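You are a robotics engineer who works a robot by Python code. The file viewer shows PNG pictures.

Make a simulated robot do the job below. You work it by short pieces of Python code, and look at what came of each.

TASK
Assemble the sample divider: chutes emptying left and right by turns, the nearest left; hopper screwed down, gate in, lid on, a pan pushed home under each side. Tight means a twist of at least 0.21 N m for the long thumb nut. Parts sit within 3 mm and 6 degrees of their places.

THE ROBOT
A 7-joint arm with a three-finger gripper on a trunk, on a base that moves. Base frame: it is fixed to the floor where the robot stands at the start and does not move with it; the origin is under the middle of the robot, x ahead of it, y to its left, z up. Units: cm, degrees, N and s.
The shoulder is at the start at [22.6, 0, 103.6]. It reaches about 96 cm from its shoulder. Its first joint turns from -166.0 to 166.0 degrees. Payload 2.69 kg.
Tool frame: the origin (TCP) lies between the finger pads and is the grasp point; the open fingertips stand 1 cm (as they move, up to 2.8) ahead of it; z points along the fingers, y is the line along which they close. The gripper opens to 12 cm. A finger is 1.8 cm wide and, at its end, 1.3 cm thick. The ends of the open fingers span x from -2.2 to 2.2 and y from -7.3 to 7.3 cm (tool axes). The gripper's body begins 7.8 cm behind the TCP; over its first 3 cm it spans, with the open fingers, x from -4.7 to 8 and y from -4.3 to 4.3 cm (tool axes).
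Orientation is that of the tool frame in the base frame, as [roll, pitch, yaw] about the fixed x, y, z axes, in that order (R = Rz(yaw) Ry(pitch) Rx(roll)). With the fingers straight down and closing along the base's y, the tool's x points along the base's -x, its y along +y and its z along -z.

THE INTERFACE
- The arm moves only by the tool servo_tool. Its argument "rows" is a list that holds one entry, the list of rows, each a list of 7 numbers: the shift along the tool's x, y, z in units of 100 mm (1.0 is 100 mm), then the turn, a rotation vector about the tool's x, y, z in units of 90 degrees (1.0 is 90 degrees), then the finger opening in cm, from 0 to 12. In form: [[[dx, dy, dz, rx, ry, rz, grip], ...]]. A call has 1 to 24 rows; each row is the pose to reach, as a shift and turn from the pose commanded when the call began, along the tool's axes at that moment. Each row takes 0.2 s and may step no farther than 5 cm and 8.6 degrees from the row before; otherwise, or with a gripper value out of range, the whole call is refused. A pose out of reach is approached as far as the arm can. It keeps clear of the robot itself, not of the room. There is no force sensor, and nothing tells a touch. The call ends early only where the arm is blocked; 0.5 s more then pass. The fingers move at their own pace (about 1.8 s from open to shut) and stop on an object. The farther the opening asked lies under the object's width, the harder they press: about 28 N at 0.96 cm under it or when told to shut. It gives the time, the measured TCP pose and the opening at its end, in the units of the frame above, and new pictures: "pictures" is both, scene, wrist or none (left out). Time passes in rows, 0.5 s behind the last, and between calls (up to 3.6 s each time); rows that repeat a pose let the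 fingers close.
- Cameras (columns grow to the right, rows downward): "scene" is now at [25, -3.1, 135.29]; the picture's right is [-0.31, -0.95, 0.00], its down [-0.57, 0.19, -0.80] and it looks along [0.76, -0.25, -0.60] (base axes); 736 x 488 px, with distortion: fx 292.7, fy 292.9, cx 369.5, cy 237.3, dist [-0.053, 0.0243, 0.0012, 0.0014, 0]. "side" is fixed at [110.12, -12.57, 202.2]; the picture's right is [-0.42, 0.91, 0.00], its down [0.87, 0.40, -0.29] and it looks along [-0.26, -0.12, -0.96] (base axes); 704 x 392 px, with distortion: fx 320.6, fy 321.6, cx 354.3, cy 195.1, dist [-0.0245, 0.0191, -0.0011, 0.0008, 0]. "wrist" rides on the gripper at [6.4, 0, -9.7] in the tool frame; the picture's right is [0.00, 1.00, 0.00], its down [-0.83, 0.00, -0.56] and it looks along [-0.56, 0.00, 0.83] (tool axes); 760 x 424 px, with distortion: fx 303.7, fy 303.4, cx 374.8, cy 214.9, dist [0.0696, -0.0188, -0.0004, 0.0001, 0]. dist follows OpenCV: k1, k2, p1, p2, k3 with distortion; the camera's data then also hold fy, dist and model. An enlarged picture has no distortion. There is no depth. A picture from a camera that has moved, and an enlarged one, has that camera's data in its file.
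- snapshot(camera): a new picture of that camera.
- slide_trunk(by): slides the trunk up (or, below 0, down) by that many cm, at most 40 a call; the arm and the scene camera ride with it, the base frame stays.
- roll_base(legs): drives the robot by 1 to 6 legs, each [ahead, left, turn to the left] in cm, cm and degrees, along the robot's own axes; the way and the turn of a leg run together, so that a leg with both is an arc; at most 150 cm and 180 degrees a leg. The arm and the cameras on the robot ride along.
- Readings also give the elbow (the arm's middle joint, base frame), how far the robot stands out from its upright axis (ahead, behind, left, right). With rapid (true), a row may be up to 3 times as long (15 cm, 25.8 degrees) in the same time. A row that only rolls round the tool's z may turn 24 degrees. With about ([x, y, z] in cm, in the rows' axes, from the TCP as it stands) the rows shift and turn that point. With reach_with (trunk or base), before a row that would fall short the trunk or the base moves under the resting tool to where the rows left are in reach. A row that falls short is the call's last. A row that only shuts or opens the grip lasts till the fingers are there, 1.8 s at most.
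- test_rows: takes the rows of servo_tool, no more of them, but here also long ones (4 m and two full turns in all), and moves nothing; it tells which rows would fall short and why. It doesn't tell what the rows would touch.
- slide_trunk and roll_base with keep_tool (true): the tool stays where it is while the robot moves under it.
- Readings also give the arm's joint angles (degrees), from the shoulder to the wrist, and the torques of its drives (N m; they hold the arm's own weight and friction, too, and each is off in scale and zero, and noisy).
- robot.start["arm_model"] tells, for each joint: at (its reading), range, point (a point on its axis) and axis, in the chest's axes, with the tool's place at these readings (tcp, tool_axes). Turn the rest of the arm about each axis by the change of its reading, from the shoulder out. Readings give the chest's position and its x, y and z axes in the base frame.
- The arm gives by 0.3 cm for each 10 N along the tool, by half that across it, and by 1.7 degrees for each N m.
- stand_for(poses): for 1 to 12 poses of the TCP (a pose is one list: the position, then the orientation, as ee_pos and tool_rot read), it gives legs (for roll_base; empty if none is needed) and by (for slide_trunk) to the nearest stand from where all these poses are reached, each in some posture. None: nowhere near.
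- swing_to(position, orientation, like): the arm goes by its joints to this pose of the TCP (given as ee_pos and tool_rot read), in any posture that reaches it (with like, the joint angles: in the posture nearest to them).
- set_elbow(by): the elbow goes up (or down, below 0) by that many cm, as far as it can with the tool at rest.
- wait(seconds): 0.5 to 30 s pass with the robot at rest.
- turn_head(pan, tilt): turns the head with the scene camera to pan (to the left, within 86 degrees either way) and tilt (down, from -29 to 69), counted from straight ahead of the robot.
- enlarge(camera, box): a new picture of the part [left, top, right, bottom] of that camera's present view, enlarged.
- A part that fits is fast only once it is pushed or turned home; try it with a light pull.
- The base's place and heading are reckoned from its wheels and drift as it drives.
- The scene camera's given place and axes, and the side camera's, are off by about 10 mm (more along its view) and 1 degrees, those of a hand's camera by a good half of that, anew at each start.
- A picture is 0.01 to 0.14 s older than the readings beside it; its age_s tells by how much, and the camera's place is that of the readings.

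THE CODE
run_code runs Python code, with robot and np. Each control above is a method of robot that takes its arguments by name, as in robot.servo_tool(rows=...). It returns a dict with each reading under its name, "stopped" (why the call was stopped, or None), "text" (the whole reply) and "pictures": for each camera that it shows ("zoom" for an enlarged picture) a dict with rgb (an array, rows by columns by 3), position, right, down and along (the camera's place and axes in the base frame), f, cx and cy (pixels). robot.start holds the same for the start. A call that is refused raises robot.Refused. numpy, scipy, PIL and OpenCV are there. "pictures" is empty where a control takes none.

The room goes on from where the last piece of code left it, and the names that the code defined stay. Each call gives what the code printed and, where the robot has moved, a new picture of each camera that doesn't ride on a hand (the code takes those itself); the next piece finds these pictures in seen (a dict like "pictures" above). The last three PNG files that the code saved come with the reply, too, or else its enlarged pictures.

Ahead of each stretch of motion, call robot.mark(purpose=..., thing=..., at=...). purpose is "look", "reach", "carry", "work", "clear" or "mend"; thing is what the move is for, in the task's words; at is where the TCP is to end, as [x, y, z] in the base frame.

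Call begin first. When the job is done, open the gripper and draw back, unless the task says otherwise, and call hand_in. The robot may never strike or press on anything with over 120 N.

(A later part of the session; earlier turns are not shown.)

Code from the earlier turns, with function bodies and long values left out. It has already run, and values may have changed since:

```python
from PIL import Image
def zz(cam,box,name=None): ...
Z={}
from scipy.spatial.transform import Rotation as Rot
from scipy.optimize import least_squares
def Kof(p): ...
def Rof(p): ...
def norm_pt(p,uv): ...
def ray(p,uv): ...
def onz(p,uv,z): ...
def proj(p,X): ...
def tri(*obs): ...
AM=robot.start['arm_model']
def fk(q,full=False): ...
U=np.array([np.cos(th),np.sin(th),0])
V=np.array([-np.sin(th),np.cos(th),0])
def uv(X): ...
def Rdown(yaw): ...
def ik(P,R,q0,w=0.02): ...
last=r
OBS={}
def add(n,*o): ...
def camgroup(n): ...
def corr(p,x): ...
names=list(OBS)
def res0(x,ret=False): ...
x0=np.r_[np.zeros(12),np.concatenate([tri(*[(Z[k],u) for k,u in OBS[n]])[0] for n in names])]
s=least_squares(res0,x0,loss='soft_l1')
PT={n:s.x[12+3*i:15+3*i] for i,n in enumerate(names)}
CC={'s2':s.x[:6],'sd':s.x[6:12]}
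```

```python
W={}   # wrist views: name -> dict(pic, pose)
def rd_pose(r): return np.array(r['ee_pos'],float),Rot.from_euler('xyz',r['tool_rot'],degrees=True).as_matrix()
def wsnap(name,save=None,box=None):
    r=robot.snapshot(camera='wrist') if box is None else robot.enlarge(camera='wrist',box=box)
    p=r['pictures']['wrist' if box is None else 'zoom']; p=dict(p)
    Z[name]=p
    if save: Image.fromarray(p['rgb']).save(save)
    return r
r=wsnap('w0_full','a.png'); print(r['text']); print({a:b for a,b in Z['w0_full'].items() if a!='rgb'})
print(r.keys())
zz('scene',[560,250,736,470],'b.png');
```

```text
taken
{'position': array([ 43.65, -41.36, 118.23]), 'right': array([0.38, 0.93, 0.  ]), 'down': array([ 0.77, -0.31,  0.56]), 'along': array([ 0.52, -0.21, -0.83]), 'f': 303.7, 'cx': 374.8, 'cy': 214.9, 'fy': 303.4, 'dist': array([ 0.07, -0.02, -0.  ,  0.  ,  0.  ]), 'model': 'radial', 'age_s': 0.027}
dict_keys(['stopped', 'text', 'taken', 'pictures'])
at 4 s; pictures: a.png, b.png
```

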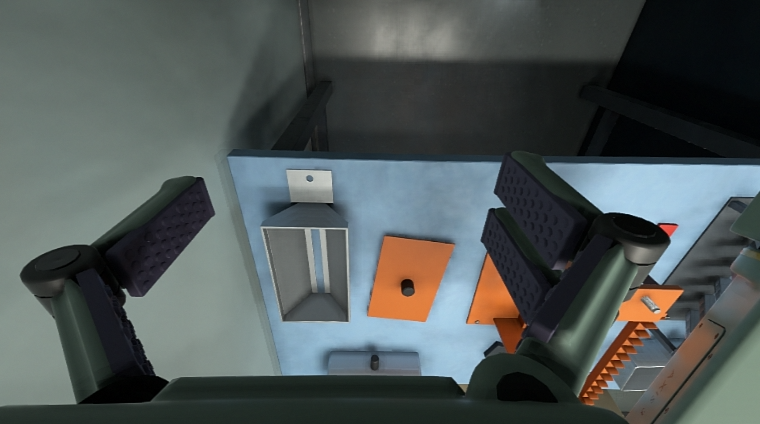

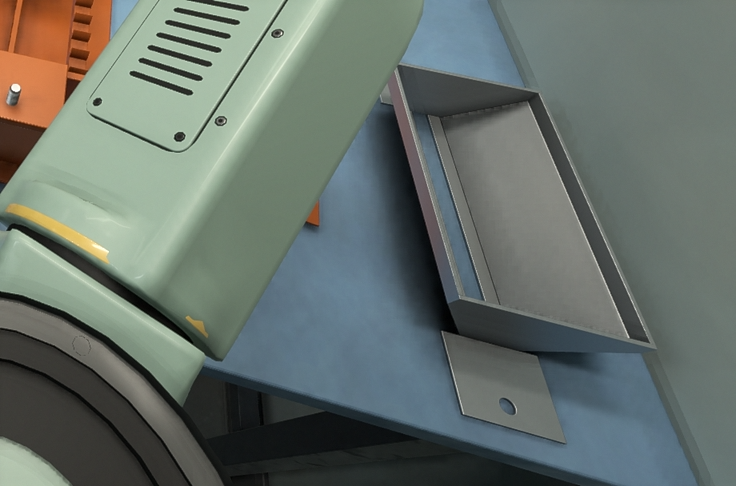

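```python
POSE={'w0':rd_pose(last)}
Z['s2_hop']=zz('scene',[560,250,736,470])
wsnap('w0_hop','a.png',[220,160,500,330])
wsnap('w0_fl','b.png',[90,160,260,305])
wsnap('w0_fr','c.png',[460,140,640,320]);
```

```text
at 4 s; pictures: a.png, b.png, c.png
```

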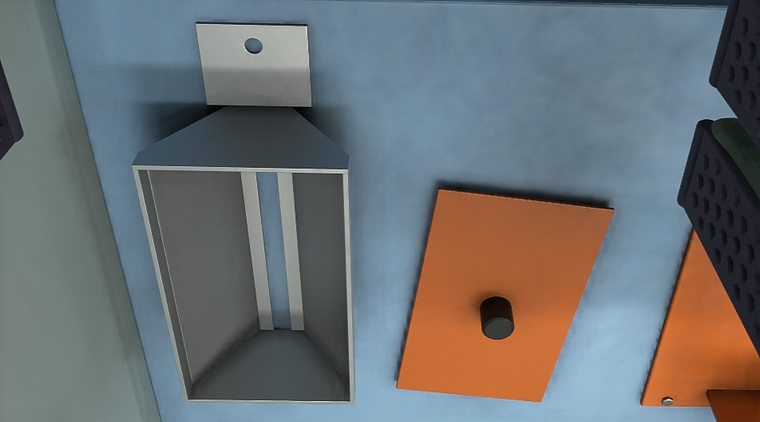

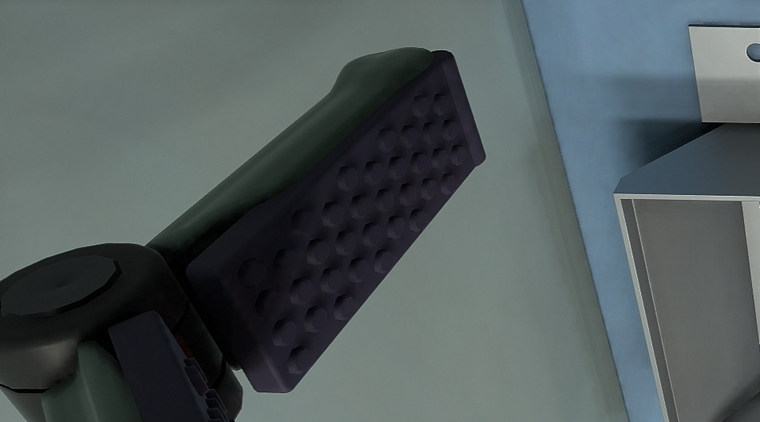

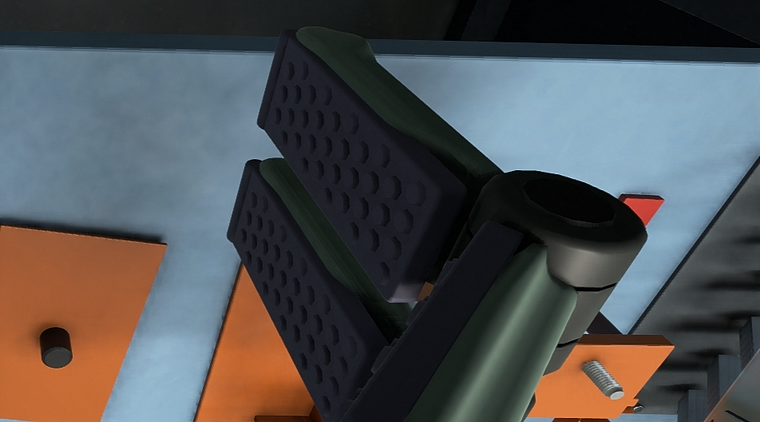

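```python
from scipy.spatial.transform import Slerp
TB=np.array([U,V,[0,0,1.]]).T   # table axes -> base
def B(p): return TB@np.array(p,float)
def RB(yaw): return TB@Rdown(yaw)
CMD=[B(uv(last['ee_pos'])),RB(179.9)]
_p,_R=fk(AM['at']); CMD=[np.array(last['chest position'])+np.array(last['chest axes']).T@_p, np.array(last['chest axes']).T@_R]
CMD[1]=Rot.from_matrix(CMD[1]).as_matrix()
GRIP=[12.0]; LOG=[]
def yaw_of(R): x=TB.T@R[:,0]; return np.degrees(np.arctan2(x[1],x[0]))
def state(r):
    p,R=rd_pose(r); e=Rot.from_matrix(R@CMD[1].T).as_rotvec(degrees=True)
    print('t',r['time_s'],'uvz',uv(p),'yaw %.1f'%yaw_of(R),'err',uv(p-CMD[0]),uv(e),'w',r['width'],'stop',r['stopped'])
    print('   q',r['joint angles'],'elbow',uv(r['elbow']),'tq',r['joint torques'],'chest',r['chest position'])
def send(poses,pictures=None,**kw):
    """poses: list of (P,R,grip) in base frame"""
    global last
    rows=[]
    for P,R,g in poses:
        rows.append([float(x) for x in np.r_[CMD[1].T@(P-CMD[0])/10,Rot.from_matrix(CMD[1].T@R).as_rotvec(degrees=True)/90,g]])
    a=dict(rows=[rows]); a.update(kw)
    if pictures: a['pictures']=pictures
    r=robot.servo_tool(**a)
    CMD[0]=np.array(poses[-1][0]);CMD[1]=np.array(poses[-1][1]);GRIP[0]=poses[-1][2]
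    last=r; LOG.append((CMD[0].copy(),CMD[1].copy(),{k:v for k,v in r.items() if k!='pictures'}))
    return r
def rows_of(poses):
    return [[[float(x) for x in np.r_[CMD[1].T@(P-CMD[0])/10,Rot.from_matrix(CMD[1].T@R).as_rotvec(degrees=True)/90,g]] for P,R,g in poses]]
def plan(wps,vmax=4.5,wmax=8.3,v0=1.2,v1=0.6,acc=1.3,start=None):
    """wps: (u,v,z,yaw,grip[,blend[,vcap]]) in table axes; yaw unwrapped. Returns rows as (u,v,z,yaw,grip)."""
    P=[np.array(start if start is not None else CUR,float)]+[np.array(w[:5],float) for w in wps]
    bl=[0]+[w[5] if len(w)>5 else 0 for w in wps]; cap=[vmax]+[w[6] if len(w)>6 else vmax for w in wps]
    def L(a,b): return max(np.linalg.norm((a-b)[:3]),abs(a[3]-b[3])*vmax/wmax,1e-6)
    pts=[P[0]];caps=[cap[1]]
    for i in range(1,len(P)):
        if i<len(P)-1 and bl[i]>0:
            l0,l1=np.linalg.norm((P[i]-P[i-1])[:3]),np.linalg.norm((P[i+1]-P[i])[:3])
            a=P[i]+(P[i-1]-P[i])*min(.5,bl[i]/max(l0,1e-6)); b=P[i]+(P[i+1]-P[i])*min(.5,bl[i]/max(l1,1e-6))
            seg=[pts[-1]+(a-pts[-1])*t for t in np.linspace(0,1,60)[1:]]; pts+=seg; caps+=[cap[i]]*len(seg)
            seg=[(1-t)**2*a+2*t*(1-t)*P[i]+t*t*b for t in np.linspace(0,1,40)[1:]]; pts+=seg; caps+=[max(cap[i],cap[i+1])]*len(seg)
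        else:
            seg=[pts[-1]+(P[i]-pts[-1])*t for t in np.linspace(0,1,100)[1:]]; pts+=seg; caps+=[cap[i]]*len(seg)
    pts=np.array(pts); ds=np.array([L(a,b) for a,b in zip(pts[1:],pts[:-1])])
    v=np.array(caps,float); v[0]=min(v[0],v0); v[-1]=min(v[-1],v1)
    for i in range(1,len(v)): v[i]=min(v[i],np.sqrt(v[i-1]**2+2*acc*ds[i-1]))
    for i in range(len(v)-2,-1,-1): v[i]=min(v[i],np.sqrt(v[i+1]**2+2*acc*ds[i]))
    t=np.r_[0,np.cumsum(ds/((v[1:]+v[:-1])/2))]; N=int(np.ceil(t[-1]))
    tt=np.linspace(0,t[-1],N+1)[1:]
    return np.array([np.interp(tt,t,pts[:,k]) for k in range(5)]).T
def topose(w): return (B(w[:3]),RB(w[3]),float(np.clip(w[4],0,12)))
def run(rows,pictures=None,show=True):
    global CUR
    n=len(rows); k=int(np.ceil(n/24)); parts=np.array_split(np.arange(n),k)
    for j,ix in enumerate(parts):
        r=send([topose(rows[i]) for i in ix],pictures if j==k-1 else None); CUR=np.array(rows[ix[-1]],float)
        if r['stopped']: print('STOPPED',r['text']); break
    if show: state(r)
    return r
CUR=np.r_[uv(CMD[0]),yaw_of(CMD[1])%360,12]; print(CUR)
rows=plan([(84,-19,108,215,12,12),(96,1,107,270,12)])
print(rows)
print(robot.test_rows(rows=rows_of([topose(w) for w in rows]))['text'])
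```

```text
[ 62.25 -21.83 108.5  179.97  12.  ]
[[ 64.   -21.6  108.46 182.77  12.  ]
 [ 66.93 -21.22 108.39 187.49  12.  ]
 [ 70.97 -20.7  108.3  194.01  12.  ]
 [ 75.24 -20.05 108.2  201.07  12.  ]
 [ 79.25 -18.78 108.08 208.97  12.  ]
 [ 82.58 -16.99 107.95 216.95  12.  ]
 [ 85.35 -14.81 107.81 224.93  12.  ]
 [ 87.68 -12.33 107.67 232.91  12.  ]
 [ 89.64  -9.58 107.53 240.89  12.  ]
 [ 91.39  -6.68 107.38 248.87  12.  ]
 [ 93.13  -3.79 107.24 256.83  12.  ]
 [ 94.57  -1.39 107.12 263.44  12.  ]
 [ 95.53   0.21 107.04 267.83  12.  ]
 [ 96.     1.   107.   270.    12.  ]]
every row is in reach
at 4 s; pictures: scene, side
```

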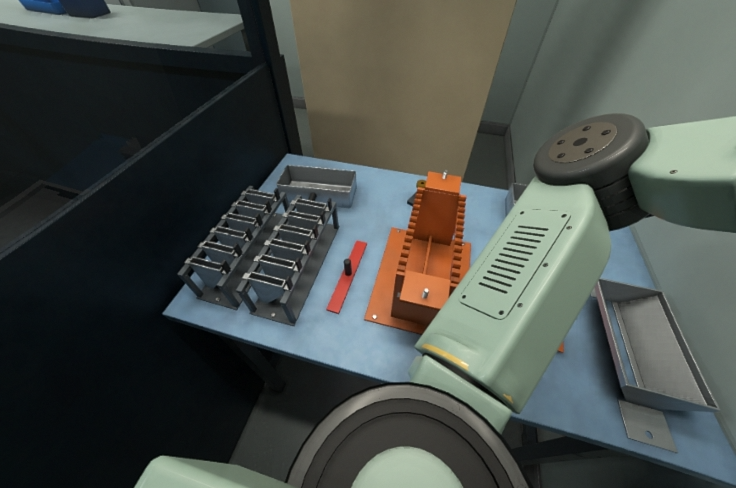

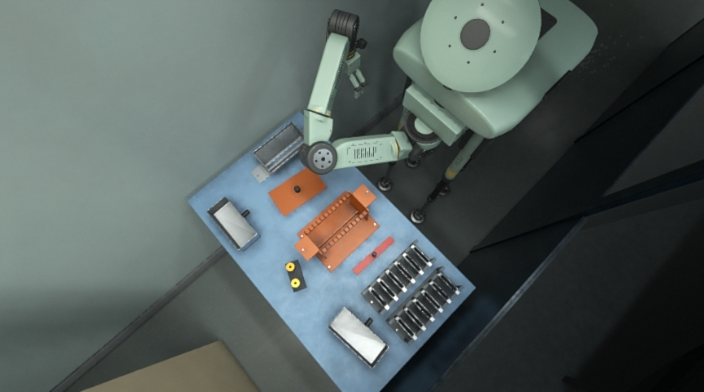

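```python
robot.mark(purpose='reach',thing='first chute',at=list(map(float,B([103.4,31.9,90.3]))))
r=run(rows); POSE['w1']=rd_pose(r); PCMD={'w1':(CMD[0].copy(),CMD[1].copy())}
wsnap('w1_full','a.png');
```

```text
t 7.2 uvz [ 96.19   1.1  106.98] yaw -90.0 err [ 0.19  0.1  -0.02] [-0.2 -0.2  0. ] w 12.0 stop None
   q [-49.0, 111.7, 61.9, 109.6, 59.0, 106.5, 19.2] elbow [ 81.81  32.22 118.6 ] tq [0.17, 13.35, -8.93, -4.44, -0.02, 0.11, 0.05] chest [48.12, -9.49, 103.66]
at 7 s; pictures: scene, side, a.png
```

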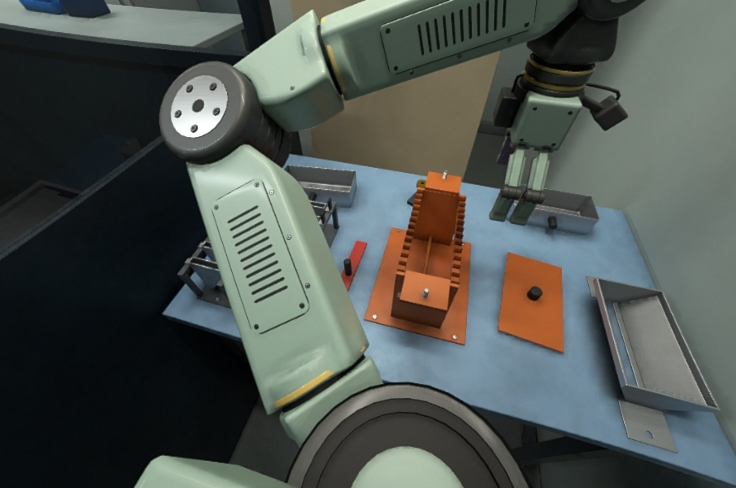

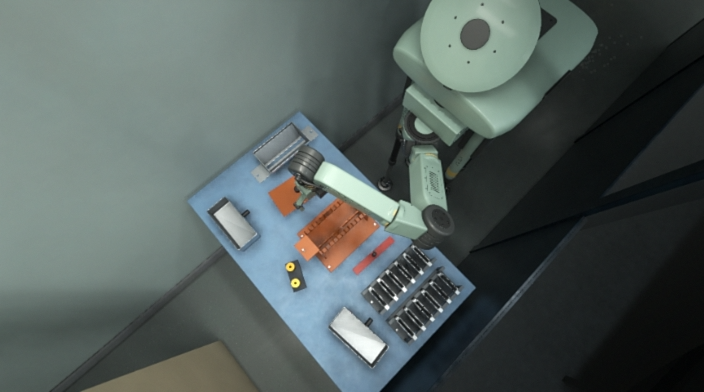

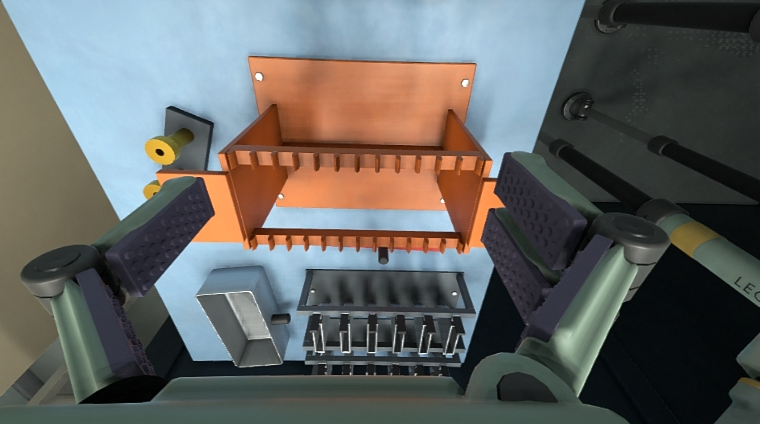

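```python
wsnap('w1_a','a.png',[210,130,370,262])
wsnap('w1_b','b.png',[350,130,510,262])
wsnap('w1_c','c.png',[130,45,330,200]);
```

```text
at 7 s; pictures: a.png, b.png, c.png
```

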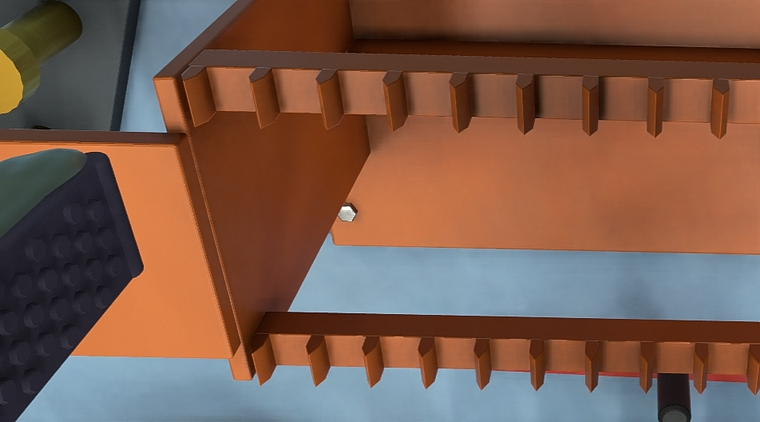

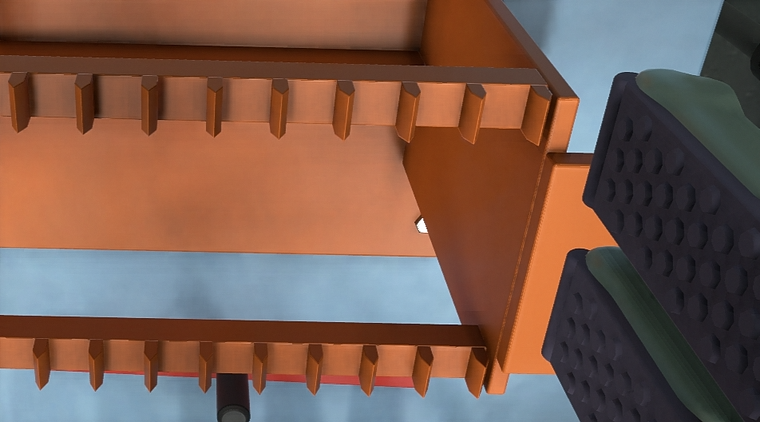

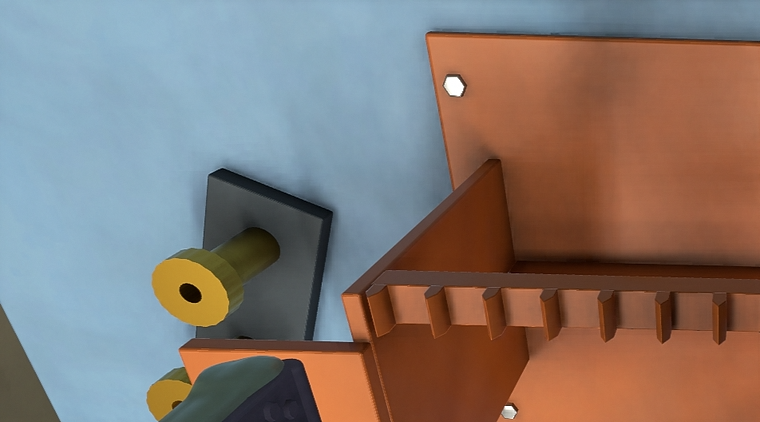

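```python
wsnap('w1_d','a.png',[290,255,480,375])
wsnap('w1_e','b.png',[370,45,520,130])
Z['s2_bnear2']=zz('scene',[360,255,490,350],'c.png')
Z['s2_lid']=zz('scene',[470,245,600,360]); Z['s2_pan1']=zz('scene',[490,170,613,252]);
```

```text
at 7 s; pictures: a.png, b.png, c.png
```

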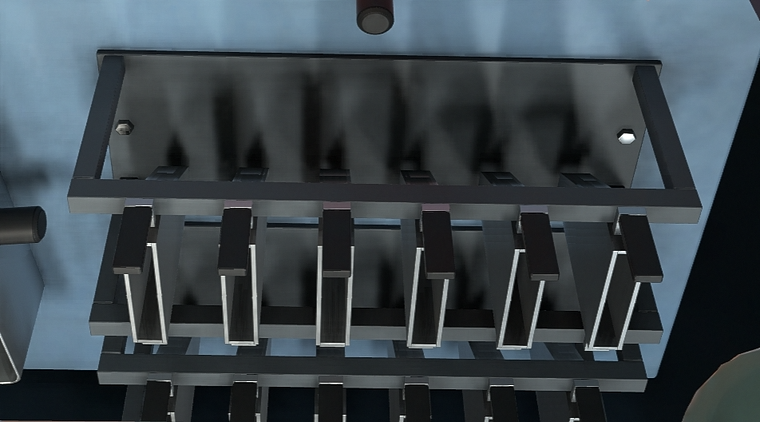

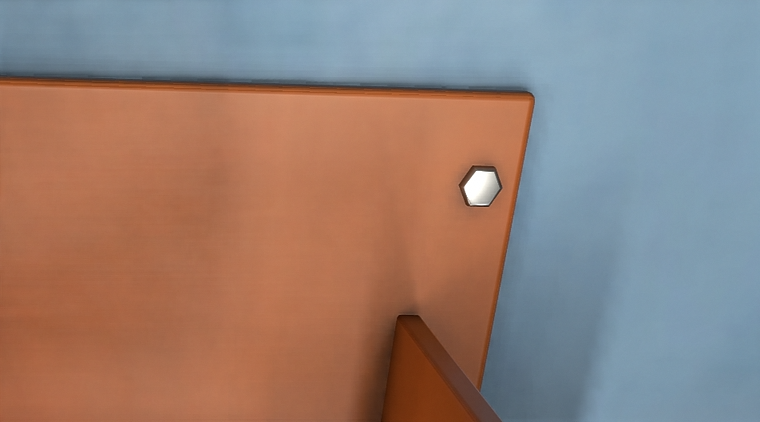

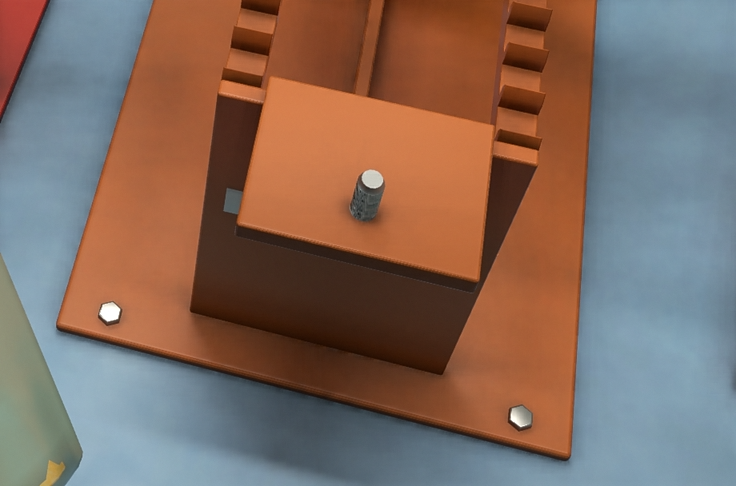

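```python
add('boltFR','w1_c',(454,86),'sd_b2',(233,135),'w0_hop',(667,401))
add('boltNR','w1_e',(482,188),'s2_bnear2',(520,416))
add('boltFL','w1_a',(347,214))
add('baseFR','w1_c',(427,34),'w0_hop',(641,405))
add('baseNR','w1_e',(535,96),'s2_bnear2',(571,457),'sd_b1',(291,69))
add('pF_NR','w1_a',(181,142)); add('pF_FR','w1_c',(179,349))
add('pN_FR','w1_b',(553,163))
add('pN_NR','s2_bnear2',(480,281),'sd_b1',(404,24))
add('studN','w0_fr',(617,392))
add('nut1','w1_c',(190,292),'sd_nuts',(276,130))
add('gateK','w1_d',(375,20))
for i,u in enumerate([(644,279),(544,277),(441,275),(337,273),(232,272),(126,270)]): add('t1%d'%(i+1),'w1_d',u)
add('r1boltN','w1_d',(627,137),'s2_r1n',(353,412))
add('r1boltF','w1_d',(124,128),'sd_rf',(182,131))
add('hopHoleN','w0_hop',(254,44),'s2_hop',(508,405),'sd_hop',(475,93))
add('hopNL','w0_hop',(349,169),'s2_hop',(460,299),'sd_hop',(473,136))
add('hopNR','w0_hop',(132,165),'s2_hop',(657,348),'sd_hop',(385,45))
add('hopFR','w0_hop',(187,402),'s2_hop',(539,91),'sd_hop',(197,191))
add('hopFL','w0_hop',(355,404),'s2_hop',(396,64),'sd_hop',(288,291))
add('flNL','w0_hop',(309,26),'s2_hop',(462,415),'sd_hop',(510,109))
add('flNR','w0_hop',(195,23),'s2_hop',(566,442),'sd_hop',(465,61))
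add('lidNR','w0_hop',(439,189),'sd_hop',(473,248))
add('lidNL','w0_hop',(614,209),'sd_hop',(551,354))
add('lidK','w0_hop',(498,328),'sd_hop',(407,360))
from scipy.sparse import lil_matrix
def bundle(verbose=True,zgroups=(['baseNL','baseFL','baseFR','baseNR'],['pF_FL','pF_FR','pF_NL','pF_NR','pN_NL','pN_FL','pN_FR','pN_NR'])):
    global PT,CC
    names=[n for n in OBS if len({camgroup(k) for k,u in OBS[n]})>1]; ix={n:i for i,n in enumerate(names)}
    groups=sorted({camgroup(k) for n in names for k,u in OBS[n]}); wg=[g for g in groups if g[0]=='w']
    gi={g:i for i,g in enumerate(['w']+groups)}; nc=6*len(gi)
    ob=[(ix[n],k,norm_pt(Z[k],u)) for n in names for k,u in OBS[n]]
    keys=sorted({k for i,k,u in ob}); byk={k:(np.array([o[0] for o in ob if o[1]==k]),np.array([o[2] for o in ob if o[1]==k])) for k in keys}
    RK={k:Rof(Z[k]) for k in keys}
    def res(x):
        P=x[nc:].reshape(-1,3); out=[]
        for k in keys:
            g=camgroup(k); c=x[6*gi[g]:6*gi[g]+6].copy()
            if g[0]=='w': c+=x[:6]
            R=RK[k]@Rot.from_rotvec(np.radians(c[3:])).as_matrix(); o=Z[k]['position']+RK[k]@c[:3]
            I,n=byk[k]; Xc=(P[I]-o)@R; out.append(((Xc[:,:2]/Xc[:,2:]-n)*Z[k]['f']/1.3).ravel())
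        out.append(x[:6]/[.5,.5,.5,.6,.6,.6])
        for g in groups:
            sg=[.06,.06,.06,.08,.08,.08] if g[0]=='w' else [1.2,1.2,1.5,1,1,1]
            out.append(x[6*gi[g]:6*gi[g]+6]/sg)
        for grp in zgroups:
            z=P[[ix[g] for g in grp],2]; out.append((z-z.mean())/.05)
        return np.concatenate(out)
    x0=np.r_[np.zeros(nc),np.concatenate([tri(*[(Z[k],u) for k,u in OBS[n]])[0] for n in names])]
    s=least_squares(res,x0,loss='soft_l1')
    PT={n:s.x[nc+3*i:nc+3*i+3] for i,n in enumerate(names)}; CC={g:s.x[6*i:6*i+6] for g,i in gi.items()}
    cov=np.linalg.inv(s.jac.T@s.jac); sd_=np.sqrt(np.diag(cov))
    for g in CC: print(g,CC[g],'+-',sd_[6*gi[g]:6*gi[g]+6])
    j=0; rs={n:[] for n in names}
    for k in keys:
        for i in byk[k][0]: rs[names[i]].append((k,(s.fun[j:j+2]*1.3).round(1).tolist())); j+=2
    print('rms px',np.sqrt(np.mean(s.fun[:j]**2))*1.3)
    if verbose:
        for n in names: print(n,uv(PT[n]),[x for x in rs[n] if max(map(abs,x[1]))>2])
def cam(k):
    g=camgroup(k); c=CC.get(g,np.zeros(6)).copy()
    if g[0]=='w': c=c+CC['w']
    return corr(Z[k],c)
bundle()
```

```text
w [ 0.44 -0.33 -0.27  0.16  0.63 -0.31] +- [0.42 0.44 0.46 0.13 0.34 0.43]
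s2 [-0.4  -0.05  0.32  0.4  -0.29 -0.47] +- [0.19 0.38 0.44 0.13 0.36 0.4 ]
sd [-0.76  0.93 -0.15 -0.22 -0.09  0.78] +- [0.54 0.52 1.24 0.19 0.22 0.5 ]
w0 [ 0.   -0.    0.01  0.02  0.03 -0.03] +- [0.06 0.06 0.06 0.08 0.08 0.08]
w1 [ 0.    0.   -0.01 -0.02 -0.02  0.02] +- [0.06 0.06 0.06 0.08 0.08 0.08]
rms px 0.9520385846566872
studF [111.73   8.94  95.81] []
studN [82.48  9.33 95.94] []
boltNL [85.13 17.37 77.64] []
boltFL [109.32  17.1   77.67] []
pF_FL [113.05  12.46  94.02] []
pF_FR [113.09   5.47  94.05] []
pF_NL [107.74  12.52  94.01] []
pF_NR [107.65   5.45  94.04] [('w1_a', [-2.1, 0.1])]
pN_NL [81.16 12.85 94.01] []
pN_FL [86.51 12.75 94.03] []
pN_FR [86.5   5.78 94.  ] []
baseNL [84.22 19.32 77.32] []
baseFL [110.25  19.03  77.31] []
baseFR [110.03  -1.04  77.33] []
c11_FL [83.51 41.02 87.35] []
c11_NL [82.11 41.14 87.17] []
c11_NR [82.04 33.87 87.19] [('sd_rn', [-2.3, -0.2])]
c11_FR [83.48 33.91 87.22] []
t11 [82.88 32.8  89.26] [('sd_rn', [2.7, 0.8])]
t12 [87.05 32.69 89.33] [('sd_rn', [2.4, -0.1])]
t13 [91.26 32.63 89.32] []
t14 [95.48 32.57 89.35] []
t15 [99.69 32.53 89.36] []
t16 [103.96  32.48  89.34] []
t21 [82.96 45.82 89.31] [('sd_rn', [5.3, 0.0])]
t22 [87.16 45.72 89.28] [('sd_rn', [3.3, 0.1])]
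t23 [91.32 45.68 89.26] [('sd_rn', [3.0, 0.1])]
t24 [95.58 45.62 89.45] [('sd_rf', [3.3, 0.2])]
t25 [99.85 45.59 89.36] []
t26 [104.04  45.49  89.41] []
c16_FL [104.68  40.88  87.19] []
c16_NL [103.36  40.96  87.02] []
c16_NR [103.3   33.63  86.95] []
c16_FR [104.69  33.62  87.06] []
c26_NL [103.48  54.05  86.99] []
c26_NR [103.42  46.73  87.02] [('sd_rf', [-4.2, -0.3])]
c21_NL [82.29 54.21 87.25] []
c21_NR [82.15 46.99 87.29] []
gateK [93.97 25.53 82.06] [('s2_gate', [2.7, 1.3])]
gateNL [84.29 27.47 77.29] []
gateNR [84.16 24.71 77.35] [('sd_body', [-3.1, -0.5])]
gateFR [103.72  23.83  77.22] []
tableNL [74.69 60.75 76.73] []
nut2 [121.87  13.55  83.73] []
boltFR [109.15   0.91  77.7 ] []
boltNR [84.92  1.24 77.64] []
baseNR [83.96 -0.73 77.33] []
pN_NR [81.1   5.82 94.06] []
nut1 [119.48   7.96  83.84] []
r1boltN [80.34 37.58 77.51] []
r1boltF [106.55  37.31  77.4 ] []
hopHoleN [ 76.55 -30.48  77.02] []
hopNL [ 80.92 -24.46  83.6 ] []
hopNR [ 80.8  -36.59  83.55] []
hopFR [101.52 -36.72  83.62] []
hopFL [101.36 -24.73  83.86] [('s2_hop', [-1.6, -2.8]), ('sd_hop', [-0.1, -5.4])]
flNL [ 75.2  -27.07  77.04] []
flNR [ 75.13 -33.75  77.  ] []
lidNR [ 86.89 -18.98  77.66] []
lidNL [88.54 -6.88 77.66] []
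lidK [ 98.1  -14.37  79.75] []
at 7 s; pictures: none, as the robot has not moved
```

```python
rows=plan([(102,24,104,335,3,8),(103.9,32.5,96,360,3)])
print(len(rows),robot.test_rows(rows=rows_of([topose(w) for w in rows]))['text'])
r=run(rows); POSE['w2']=rd_pose(r); PCMD['w2']=(CMD[0].copy(),CMD[1].copy())
wsnap('w2_full','a.png'); wsnap('w2_a','b.png',[270,60,480,230]);
```

```text
14 every row is in reach
t 10.6 uvz [103.9   32.4   95.89] yaw 0.3 err [-0.   -0.1  -0.11] [-0.3  0.1  0.3] w 2.97 stop None
   q [-76.7, 105.9, 81.0, 95.4, 73.0, 97.1, -21.3] elbow [ 69.27  42.08 114.2 ] tq [-0.08, 18.73, -10.22, -2.7, 0.04, -0.03, -0.01] chest [48.11, -9.49, 103.66]
at 11 s; pictures: scene, side, a.png, b.png
```

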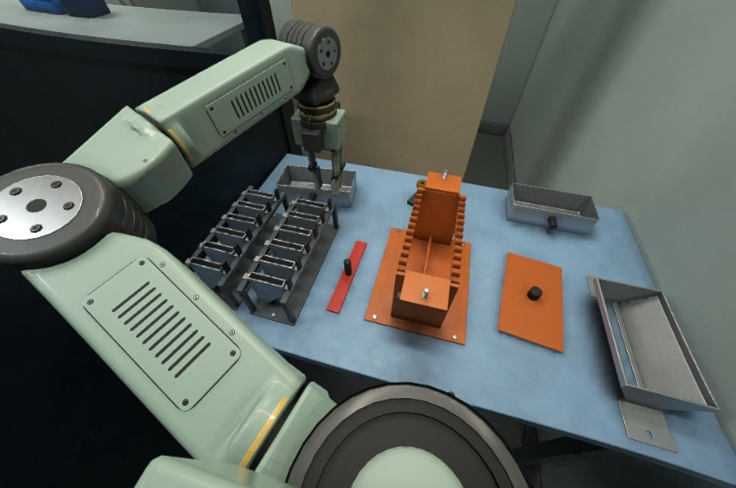

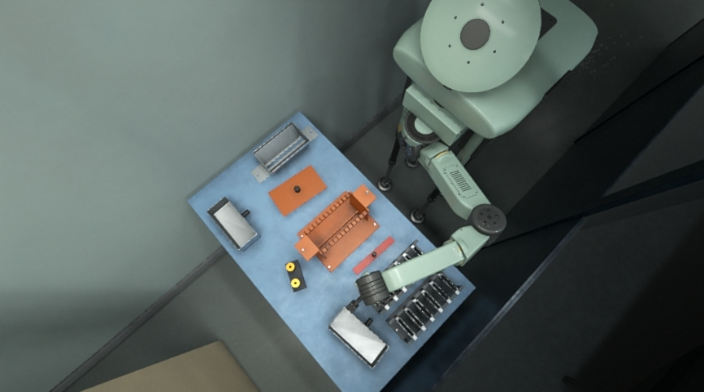

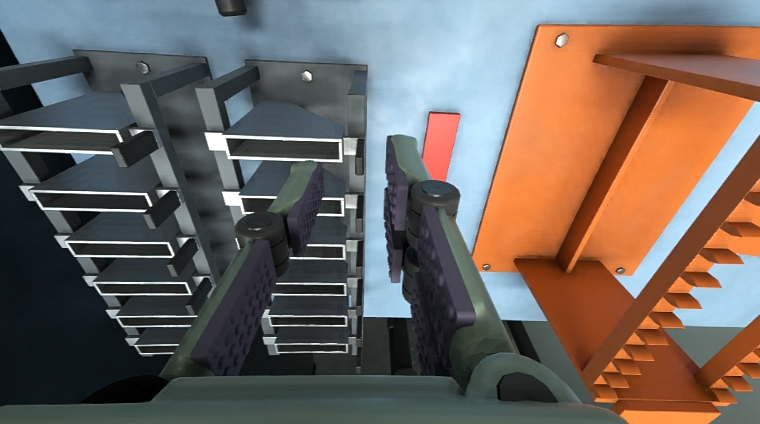

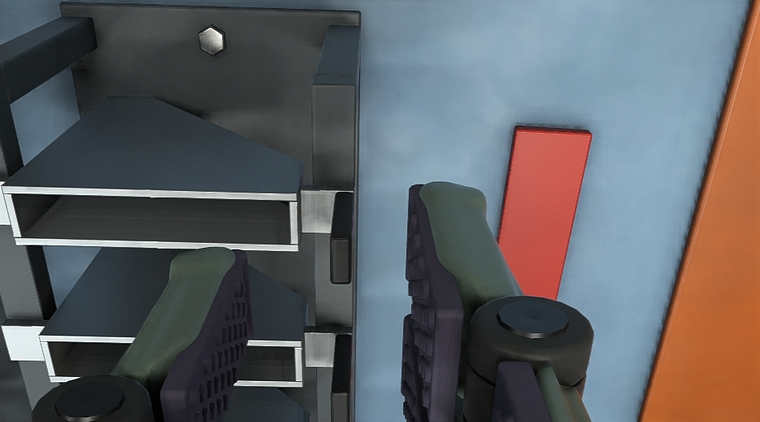

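```python
wsnap('w2_b','a.png',[295,120,425,300])
wsnap('w2_c','b.png',[470,230,740,424])
wsnap('w2_d','c.png',[0,40,260,230]);
```

```text
at 11 s; pictures: a.png, b.png, c.png
```

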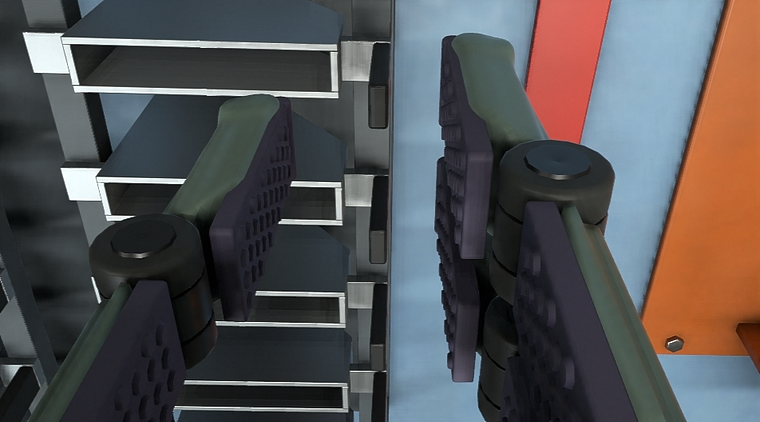

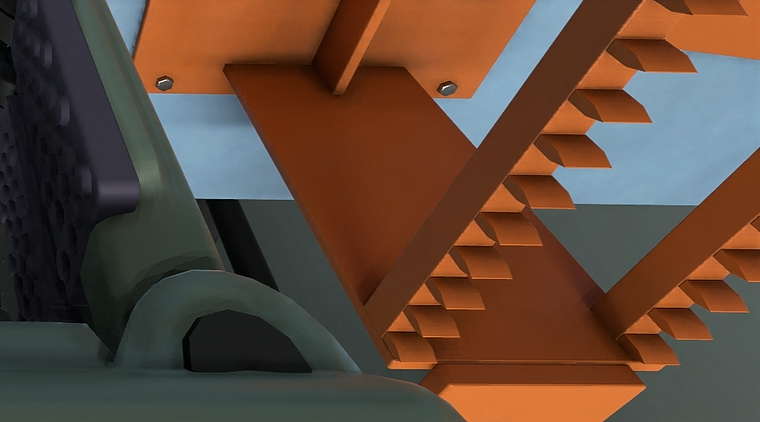

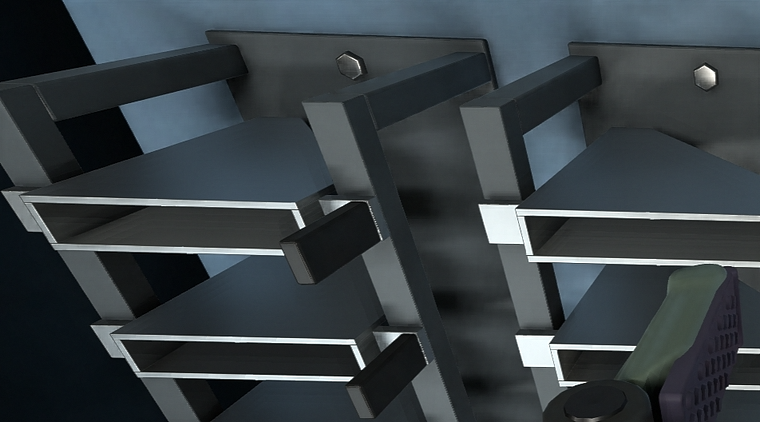

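```python
wsnap('w2_e','a.png',[480,10,640,100])
wsnap('w2_f','b.png',[250,225,400,365])
Z['s2_g']=zz('scene',[265,150,388,232],'c.png')
```

```text
at 11 s; pictures: a.png, b.png, c.png
```

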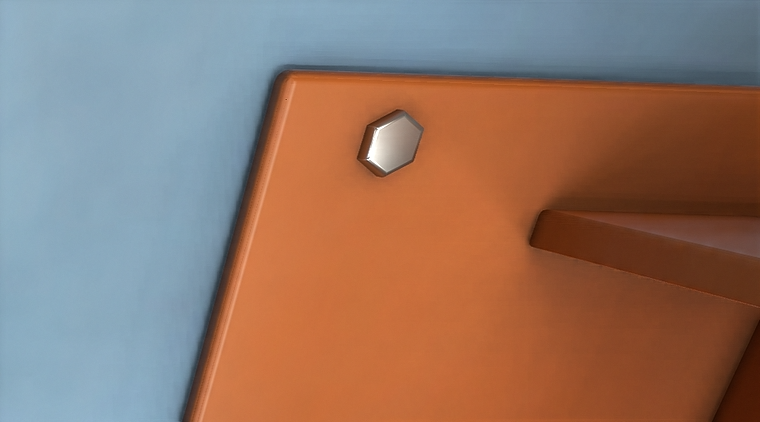

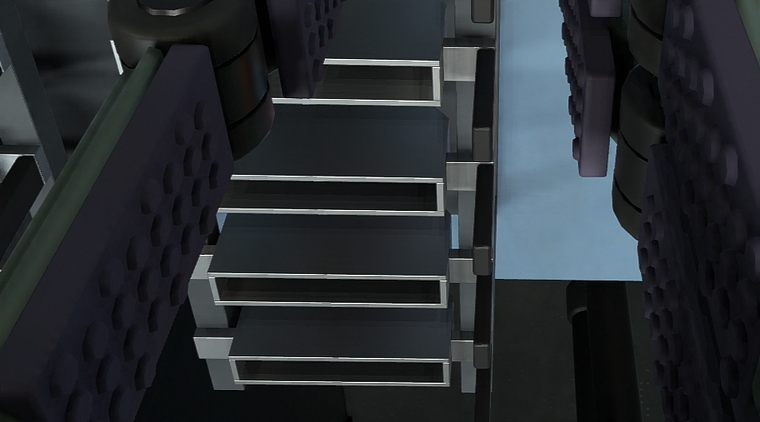

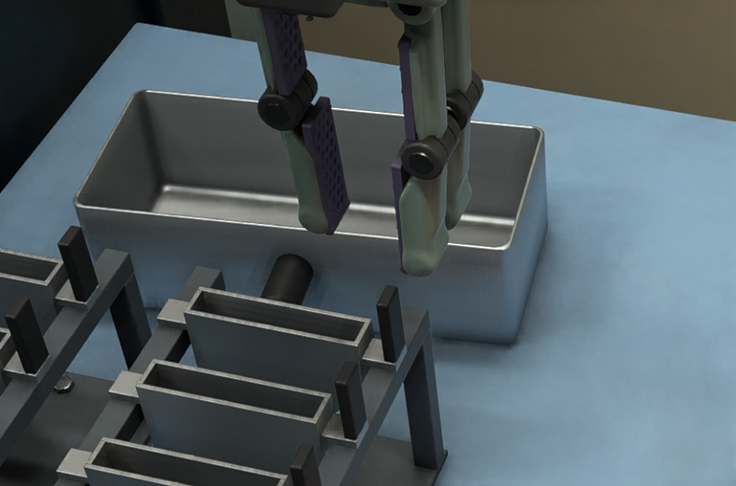

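```python
add('boltFL','w2_e',(393,143)); add('baseFL','w2_e',(283,71))
add('boltNL','w2_c',(165,84)); add('boltNR','w2_c',(448,89)); add('baseNR','w2_c',(470,98)); add('pN_FL','w2_c',(446,385)); add('pN_FR','w2_c',(647,386))
add('r1boltF','w2_a',(211,40)); add('c16_FL','w2_a',(3,186)); add('c16_FR','w2_a',(298,194)); add('c16_NR','w2_a',(298,251)); add('c16_NL','w2_a',(15,245)); add('t16','w2_a',(341,259))
add('gateFR','w2_a',(592,131)); add('gateFL','w2_a',(515,125),'s2_gate',(344,53))
add('c26_NL','w2_d',(53,250)); add('t26','w2_d',(298,262)); add('t25','w2_d',(361,400)); add('r2boltF','w2_d',(349,65),'sd_rf',(333,297),'s2_rf',(331,218))
add('c11_FL','w2_f',(229,357)); add('c11_FR','w2_f',(449,362)); add('c11_NR','w2_f',(450,387)); add('c11_NL','w2_f',(234,384))
add('t11','w2_f',(482,357)); add('t12','w2_f',(482,261)); add('t13','w2_f',(482,143)); add('t15','w2_b',(378,247))
# finger tip corners: (pic, px, x, side, opening index)
FING=[('w0_fl',(452,52),.9,-1,0),('w0_fl',(486,159),-.9,-1,0),('w0_fr',(287,30),2.2,1,0),('w0_fr',(258,125),.4,1,0),('w0_fr',(248,161),-.4,1,0),('w0_fr',(227,238),-2.2,1,0),
      ('w2_b',(443,37),2.2,1,1),('w2_b',(440,124),.4,1,1),('w2_b',(437,160),-.4,1,1),('w2_b',(290,98),.9,-1,1),('w2_b',(295,180),-.9,-1,1)]
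for g,k in (('w0','w0_full'),('w1','w1_full'),('w2','w2_full')):
    P,R=POSE[g]; print(R.T@(Z[k]['position']-P),(R.T@Rof(Z[k])).T.round(4).tolist())
WP=np.mean([POSE[g][1].T@(Z[g+'_full']['position']-POSE[g][0]) for g in ('w0','w1','w2')],0)
WR=Rot.from_matrix([POSE[g][1].T@Rof(Z[g+'_full']) for g in ('w0','w1','w2')]).mean().as_matrix()
def bundle(verbose=True,zgroups=(['baseNL','baseFL','baseFR','baseNR'],['boltNL','boltFL','boltFR','boltNR'],['pF_FL','pF_FR','pF_NL','pF_NR','pN_NL','pN_FL','pN_FR','pN_NR'])):
    global PT,CC,FP
    names=[n for n in OBS if len({camgroup(k) for k,u in OBS[n]})>1]; ix={n:i for i,n in enumerate(names)}
    groups=sorted({camgroup(k) for n in names for k,u in OBS[n]})
    gi={g:i for i,g in enumerate(['w']+groups)}; n0=6*len(gi); nc=n0+5
    ob=[(ix[n],k,norm_pt(Z[k],u)) for n in names for k,u in OBS[n]]
    keys=sorted({k for i,k,u in ob}); byk={k:(np.array([o[0] for o in ob if o[1]==k]),np.array([o[2] for o in ob if o[1]==k])) for k in keys}
    RK={k:Rof(Z[k]) for k in keys}; FN=[norm_pt(Z[f[0]],f[1]) for f in FING]
    def res(x):
        P=x[nc:].reshape(-1,3); out=[]
        for k in keys:
            g=camgroup(k); c=x[6*gi[g]:6*gi[g]+6].copy()
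            if g[0]=='w': c+=x[:6]
            R=RK[k]@Rot.from_rotvec(np.radians(c[3:])).as_matrix(); o=Z[k]['position']+RK[k]@c[:3]
            I,n=byk[k]; Xc=(P[I]-o)@R; out.append(((Xc[:,:2]/Xc[:,2:]-n)*Z[k]['f']/(2.5 if g=='sd' else 1.3)).ravel())
        R=WR@Rot.from_rotvec(np.radians(x[3:6])).as_matrix(); o=WP+WR@x[:3]; f=x[n0:nc]
        for (k,u,xx,sd_,j),n in zip(FING,FN):
            ctr=0 if abs(xx)==.9 else 1.3*np.sign(xx); xx=xx+np.sign(xx-ctr)*f[4]
            Xc=(np.array([xx,sd_*([6,1.485][j]+f[j]),[1,2.6][j]+f[2+j]])-o)@R; out.append((Xc[:2]/Xc[2]-n)*Z[k]['f']/3)
        out.append(f/[.1,.1,.08,.4,.05])
        out.append(x[:6]/[.5,.5,.5,.6,.6,.6])
        for g in groups:
            sg=[.06,.06,.06,.08,.08,.08] if g[0]=='w' else [1.2,1.2,1.5,1,1,1]
            out.append(x[6*gi[g]:6*gi[g]+6]/sg)
        for grp in zgroups:
            z=P[[ix[g] for g in grp],2]; out.append((z-z.mean())/.05)
        return np.concatenate(out)
    x0=np.r_[np.zeros(nc),np.concatenate([tri(*[(Z[k],u) for k,u in OBS[n]])[0] for n in names])]
    s=least_squares(res,x0,loss='soft_l1')
    PT={n:s.x[nc+3*i:nc+3*i+3] for i,n in enumerate(names)}; CC={g:s.x[6*i:6*i+6] for g,i in gi.items()}; FP=s.x[n0:nc]
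    cov=np.linalg.inv(s.jac.T@s.jac); sd_=np.sqrt(np.diag(cov))
    for g in CC: print(g,CC[g],'+-',sd_[6*gi[g]:6*gi[g]+6])
    j=0; rs={n:[] for n in names}
    for k in keys:
        for i in byk[k][0]: rs[names[i]].append((k,(s.fun[j:j+2]*1.3).round(1).tolist())); j+=2
    print('rms px',np.sqrt(np.mean(s.fun[:j]**2))*1.3,'fingers',FP,(s.fun[j:j+2*len(FING)]*3).round(1))
    if verbose:
        for n in names: print(n,uv(PT[n]),[x for x in rs[n] if max(map(abs,x[1]))>2])
bundle()
```

```text
[ 6.31  0.2  -9.77] [[0.0002, 1.0, -0.0024], [-0.8299, -0.0012, -0.5579], [-0.5579, 0.0021, 0.8299]]
[ 6.51 -0.09 -9.71] [[0.0053, 1.0, 0.0014], [-0.8303, 0.0052, -0.5573], [-0.5573, 0.0018, 0.8303]]
[ 6.45 -0.03 -9.85] [[0.0025, 1.0, 0.0027], [-0.8316, 0.0035, -0.5554], [-0.5554, -0.0009, 0.8316]]
w [ 0.8   0.01 -0.53  0.1   0.62 -0.67] +- [0.04 0.05 0.15 0.09 0.11 0.12]
s2 [-0.07  0.04 -0.07  0.6  -0.64 -0.74] +- [0.14 0.16 0.18 0.11 0.13 0.11]
sd [-0.32  0.14  0.25 -0.4  -0.19  0.48] +- [0.4  0.4  0.33 0.19 0.19 0.15]
w0 [-0.01  0.    0.02  0.02  0.01  0.01] +- [0.06 0.06 0.06 0.07 0.07 0.07]
w1 [ 0.06  0.03 -0.01  0.02  0.    0.06] +- [0.07 0.06 0.05 0.07 0.07 0.08]
w2 [ 0.   -0.03 -0.01 -0.03  0.02 -0.08] +- [0.06 0.07 0.05 0.08 0.07 0.09]
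rms px 8.04247290718441 fingers [-0.02 -0.01  0.    0.12  0.  ] [-1.2 -0.4 -0.4  0.3 -3.3 -0.6  0.1 -0.5  0.1  0.6  0.6 -0.1  0.5 -0.3 -0.2  1.   1.3 -0.1 -0.1  1.   1.7 -0.9]
studF [111.15   9.05  96.53] []
studN [82.14  9.22 96.62] []
boltNL [84.76 17.25 78.54] []
boltFL [108.74  17.11  78.57] []
pF_FL [112.46  12.54  94.75] []
pF_FR [112.52   5.62  94.77] []
pF_NL [107.17  12.57  94.74] []
pF_NR [107.08   5.56  94.76] [('s2_bfar', [-0.1, 2.4])]
pN_NL [80.8  12.69 94.74] []
pN_FL [86.09 12.69 94.74] []
pN_FR [86.19  5.75 94.74] [('w1_b', [2.1, 0.6])]
baseNL [83.86 19.18 78.17] []
baseFL [109.71  19.09  78.16] []
baseFR [109.58  -0.82  78.18] []
c11_FL [83.08 40.77 87.97] []
c11_NL [81.6  40.81 87.98] []
c11_NR [81.57 33.58 87.99] []
c11_FR [83.   33.6  88.01] []
t11 [82.52 32.56 89.72] [('w1_d', [-0.6, -5.8]), ('w2_f', [-3.1, 63.3])]
t12 [86.66 32.48 89.87] [('w1_d', [-1.5, -3.1]), ('w2_f', [-1.5, 84.4])]
t13 [90.86 32.46 89.87] [('w1_d', [-2.3, -3.0]), ('w2_f', [-1.4, 106.1])]
t14 [94.97 32.41 90.05] []
t15 [99.11 32.36 90.11] []
t16 [103.35  32.33  90.09] []
t21 [82.43 45.46 90.03] [('sd_rn', [2.8, 0.0])]
t22 [86.59 45.39 90.01] []
t23 [90.71 45.38 90.01] []
t24 [94.94 45.35 90.22] []
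t25 [99.21 45.37 90.09] []
t26 [103.4   45.33  90.13] []
c16_FL [104.08  40.69  87.91] []
c16_NL [102.58  40.71  87.97] []
c16_NR [102.54  33.5   87.89] [('s2_rf', [-3.0, -0.2])]
c16_FR [104.05  33.47  87.88] []
c26_NL [102.67  53.71  88.01] [('s2_rf', [-2.1, -2.3])]
c26_NR [102.73  46.47  87.84] [('sd_rf', [-2.3, -0.2])]
c21_NL [81.73 53.78 87.98] []
c21_NR [81.64 46.61 88.02] []
gateK [93.53 25.48 82.76] []
gateNL [83.91 27.26 78.1 ] []
gateNR [83.79 24.51 78.19] []
gateFR [103.12  23.74  78.2 ] []
tableNL [74.16 60.27 77.52] []
nut2 [121.21  13.7   84.61] []
boltFR [108.69   1.1   78.53] []
boltNR [84.7   1.29 78.51] []
baseNR [83.75 -0.66 78.17] []
pN_NR [80.82  5.74 94.76] []
nut1 [118.88   8.12  84.65] []
r1boltN [79.96 37.32 78.23] []
r1boltF [105.88  37.14  78.28] []
hopHoleN [ 76.59 -30.09  77.87] []
hopNL [ 80.79 -24.07  84.53] []
hopNR [ 80.85 -36.15  84.33] []
hopFR [101.34 -36.12  84.43] []
hopFL [100.96 -24.28  84.8 ] [('s2_hop', [-0.6, -2.5]), ('sd_hop', [0.6, -3.4])]
flNL [ 75.2  -26.7   77.97] []
flNR [ 75.27 -33.41  77.75] []
lidNR [ 86.74 -18.67  78.55] []
lidNL [88.29 -6.7  78.53] []
lidK [ 97.8  -14.06  80.61] []
gateFL [103.24  26.5   78.09] []
r2boltF [105.98  50.08  78.47] []
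at 11 s; pictures: none, as the robot has not moved
```

```python
for n in ('t11','t12','t13'): OBS[n]=[o for o in OBS[n] if o[0]!='w2_f']
add('t12','w2_f',(482,357)); add('t13','w2_f',(482,261)); add('t14','w2_f',(482,143))
bundle(False)
for n in PT:
    if n[0] in 't' or n[:4] in('stud','bolt'): print(n,uv(PT[n]))
# teeth: index 0 = far ... 12 = near ; ridge ends: R_in, L_out, L_in, R_out
TO=[]
for i,u in enumerate([(195,127),(261,128),(328,129),(393,131),(459,133),(525,134),(590,136),(655,137),(720,138)]): TO.append(('w1_a',u,i,'Rin'))
for i,u in enumerate([(18,132),(84,133),(149,135),(215,136),(280,138),(344,140),(408,141),(472,143),(536,144)]): TO.append(('w1_b',u,i+4,'Rin'))
for i,u in enumerate([(261,385),(317,387),(372,387),(427,389),(482,390),(537,391),(592,392),(646,393),(701,394)]): TO.append(('w1_a',u,i,'Lout'))
for i,u in enumerate([(41,390),(96,391),(151,392),(205,393),(260,394),(314,395),(369,395),(423,396),(477,397)]): TO.append(('w1_b',u,i+4,'Lout'))
for i,u in enumerate([(437,362),(459,337),(484,309),(512,278),(543,245),(575,208),(612,167),(652,122),(697,72)]): TO.append(('w2_c',u,12-i,'Lin'))
for i,u in enumerate([(680,366),(712,340),(748,311)]): TO.append(('w2_c',u,12-i,'Rout'))
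for i,u in enumerate([(543,194),(540,228),(537,263),(534,299),(531,336),(528,374),(524,414)]): TO.append(('s2_bfar',u,i,'Rout'))
CK={k:cam(k) for k in {t[0] for t in TO}}
def bodyT(x): c,s=np.cos(np.radians(x[2])),np.sin(np.radians(x[2])); return lambda a,b,z: B([x[0]+a*c-b*s,x[1]+a*s+b*c,z])
def rt(x):
    f=bodyT(x); vv={'Rin':-x[4],'Lin':x[4],'Rout':-x[5],'Lout':x[5]}
    return np.concatenate([proj(CK[k],f((6-i)*x[3],vv[w],x[6]))[0]-u for k,u,i,w in TO])
s=least_squares(rt,[96.7,9.1,-.3,1.7,3.9,5.2,93.5],loss='soft_l1'); np.set_printoptions(precision=3); print(s.x); np.set_printoptions(precision=2); print(s.fun.reshape(-1,2).round(1).tolist()); BODY=s.x
```

```text
w [ 0.78  0.01 -0.5   0.08  0.7  -0.63] +- [0.04 0.05 0.15 0.09 0.11 0.12]
s2 [-0.21 -0.09  0.04  0.51 -0.52 -0.69] +- [0.14 0.15 0.18 0.1  0.13 0.11]
sd [-0.27  0.36  0.44 -0.32 -0.21  0.52] +- [0.4  0.39 0.33 0.18 0.19 0.15]
w0 [-0.01  0.01  0.01  0.02  0.01  0.  ] +- [0.06 0.06 0.06 0.07 0.07 0.07]
w1 [ 0.03  0.05 -0.04 -0.02  0.01  0.05] +- [0.06 0.07 0.06 0.07 0.07 0.07]
w2 [ 0.01 -0.04  0.03  0.01  0.   -0.05] +- [0.06 0.07 0.06 0.07 0.07 0.08]
rms px 0.6814946045942564 fingers [-0.03 -0.01  0.    0.12  0.  ] [-1.3 -0.2 -0.5  0.6 -3.2 -1.   0.2 -0.8  0.1  0.6  0.6 -0.2  0.5 -0.5 -0.2  0.9  1.3 -0.  -0.1  1.1  1.7 -0.8]
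studF [111.13   9.08  96.54]
studN [82.2   9.3  96.62]
boltNL [84.8  17.29 78.57]
boltFL [108.73  17.13  78.6 ]
t11 [82.5  32.55 90.  ]
t12 [86.6  32.43 90.14]
t13 [90.77 32.41 90.12]
t14 [94.98 32.4  90.1 ]
t15 [99.14 32.37 90.13]
t16 [103.36  32.33  90.12]
t21 [82.5  45.43 90.08]
t22 [86.65 45.36 90.06]
t23 [90.76 45.34 90.05]
t24 [94.98 45.31 90.24]
t25 [99.25 45.31 90.09]
t26 [103.43  45.26  90.13]
tableNL [74.27 60.18 77.62]
boltFR [108.66   1.15  78.58]
boltNR [84.7   1.34 78.56]
[96.708  9.207 -0.346  1.693  3.737  4.977 94.195]
[[1.6, -1.0], [1.5, -0.4], [0.2, 0.2], [0.9, -0.2], [0.4, -0.7], [-0.3, -0.1], [-0.0, -0.5], [0.1, 0.1], [0.1, 0.7], [0.4, 0.2], [-0.2, 0.8], [0.1, 0.3], [-0.8, 0.9], [-0.8, 0.5], [0.1, 0.1], [0.9, 0.7], [1.6, 0.2], [2.1, 0.8], [0.5, -0.1], [-0.2, -1.0], [-0.1, 0.1], [-0.0, -0.8], [-0.1, -0.6], [-0.2, -0.5], [-0.4, -0.4], [0.3, -0.3], [-0.1, -0.2], [-0.1, -0.7], [-0.2, -0.6], [-0.3, -0.4], [0.4, -0.3], [0.0, -0.2], [0.6, -0.1], [0.0, 1.0], [0.4, 1.2], [0.7, 1.3], [-0.3, 0.1], [0.7, -0.7], [0.7, -0.7], [0.0, -0.2], [-1.1, -0.6], [-0.2, -0.4], [-1.0, 0.1], [-0.7, 0.0], [-0.7, -0.3], [0.8, -1.6], [1.7, -1.1], [1.4, 0.2], [-0.5, -0.7], [-0.1, -1.7], [0.2, -2.3], [0.3, -2.7], [0.4, -2.6], [0.3, -2.0], [1.1, -1.9]]
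at 11 s; pictures: none, as the robot has not moved
```

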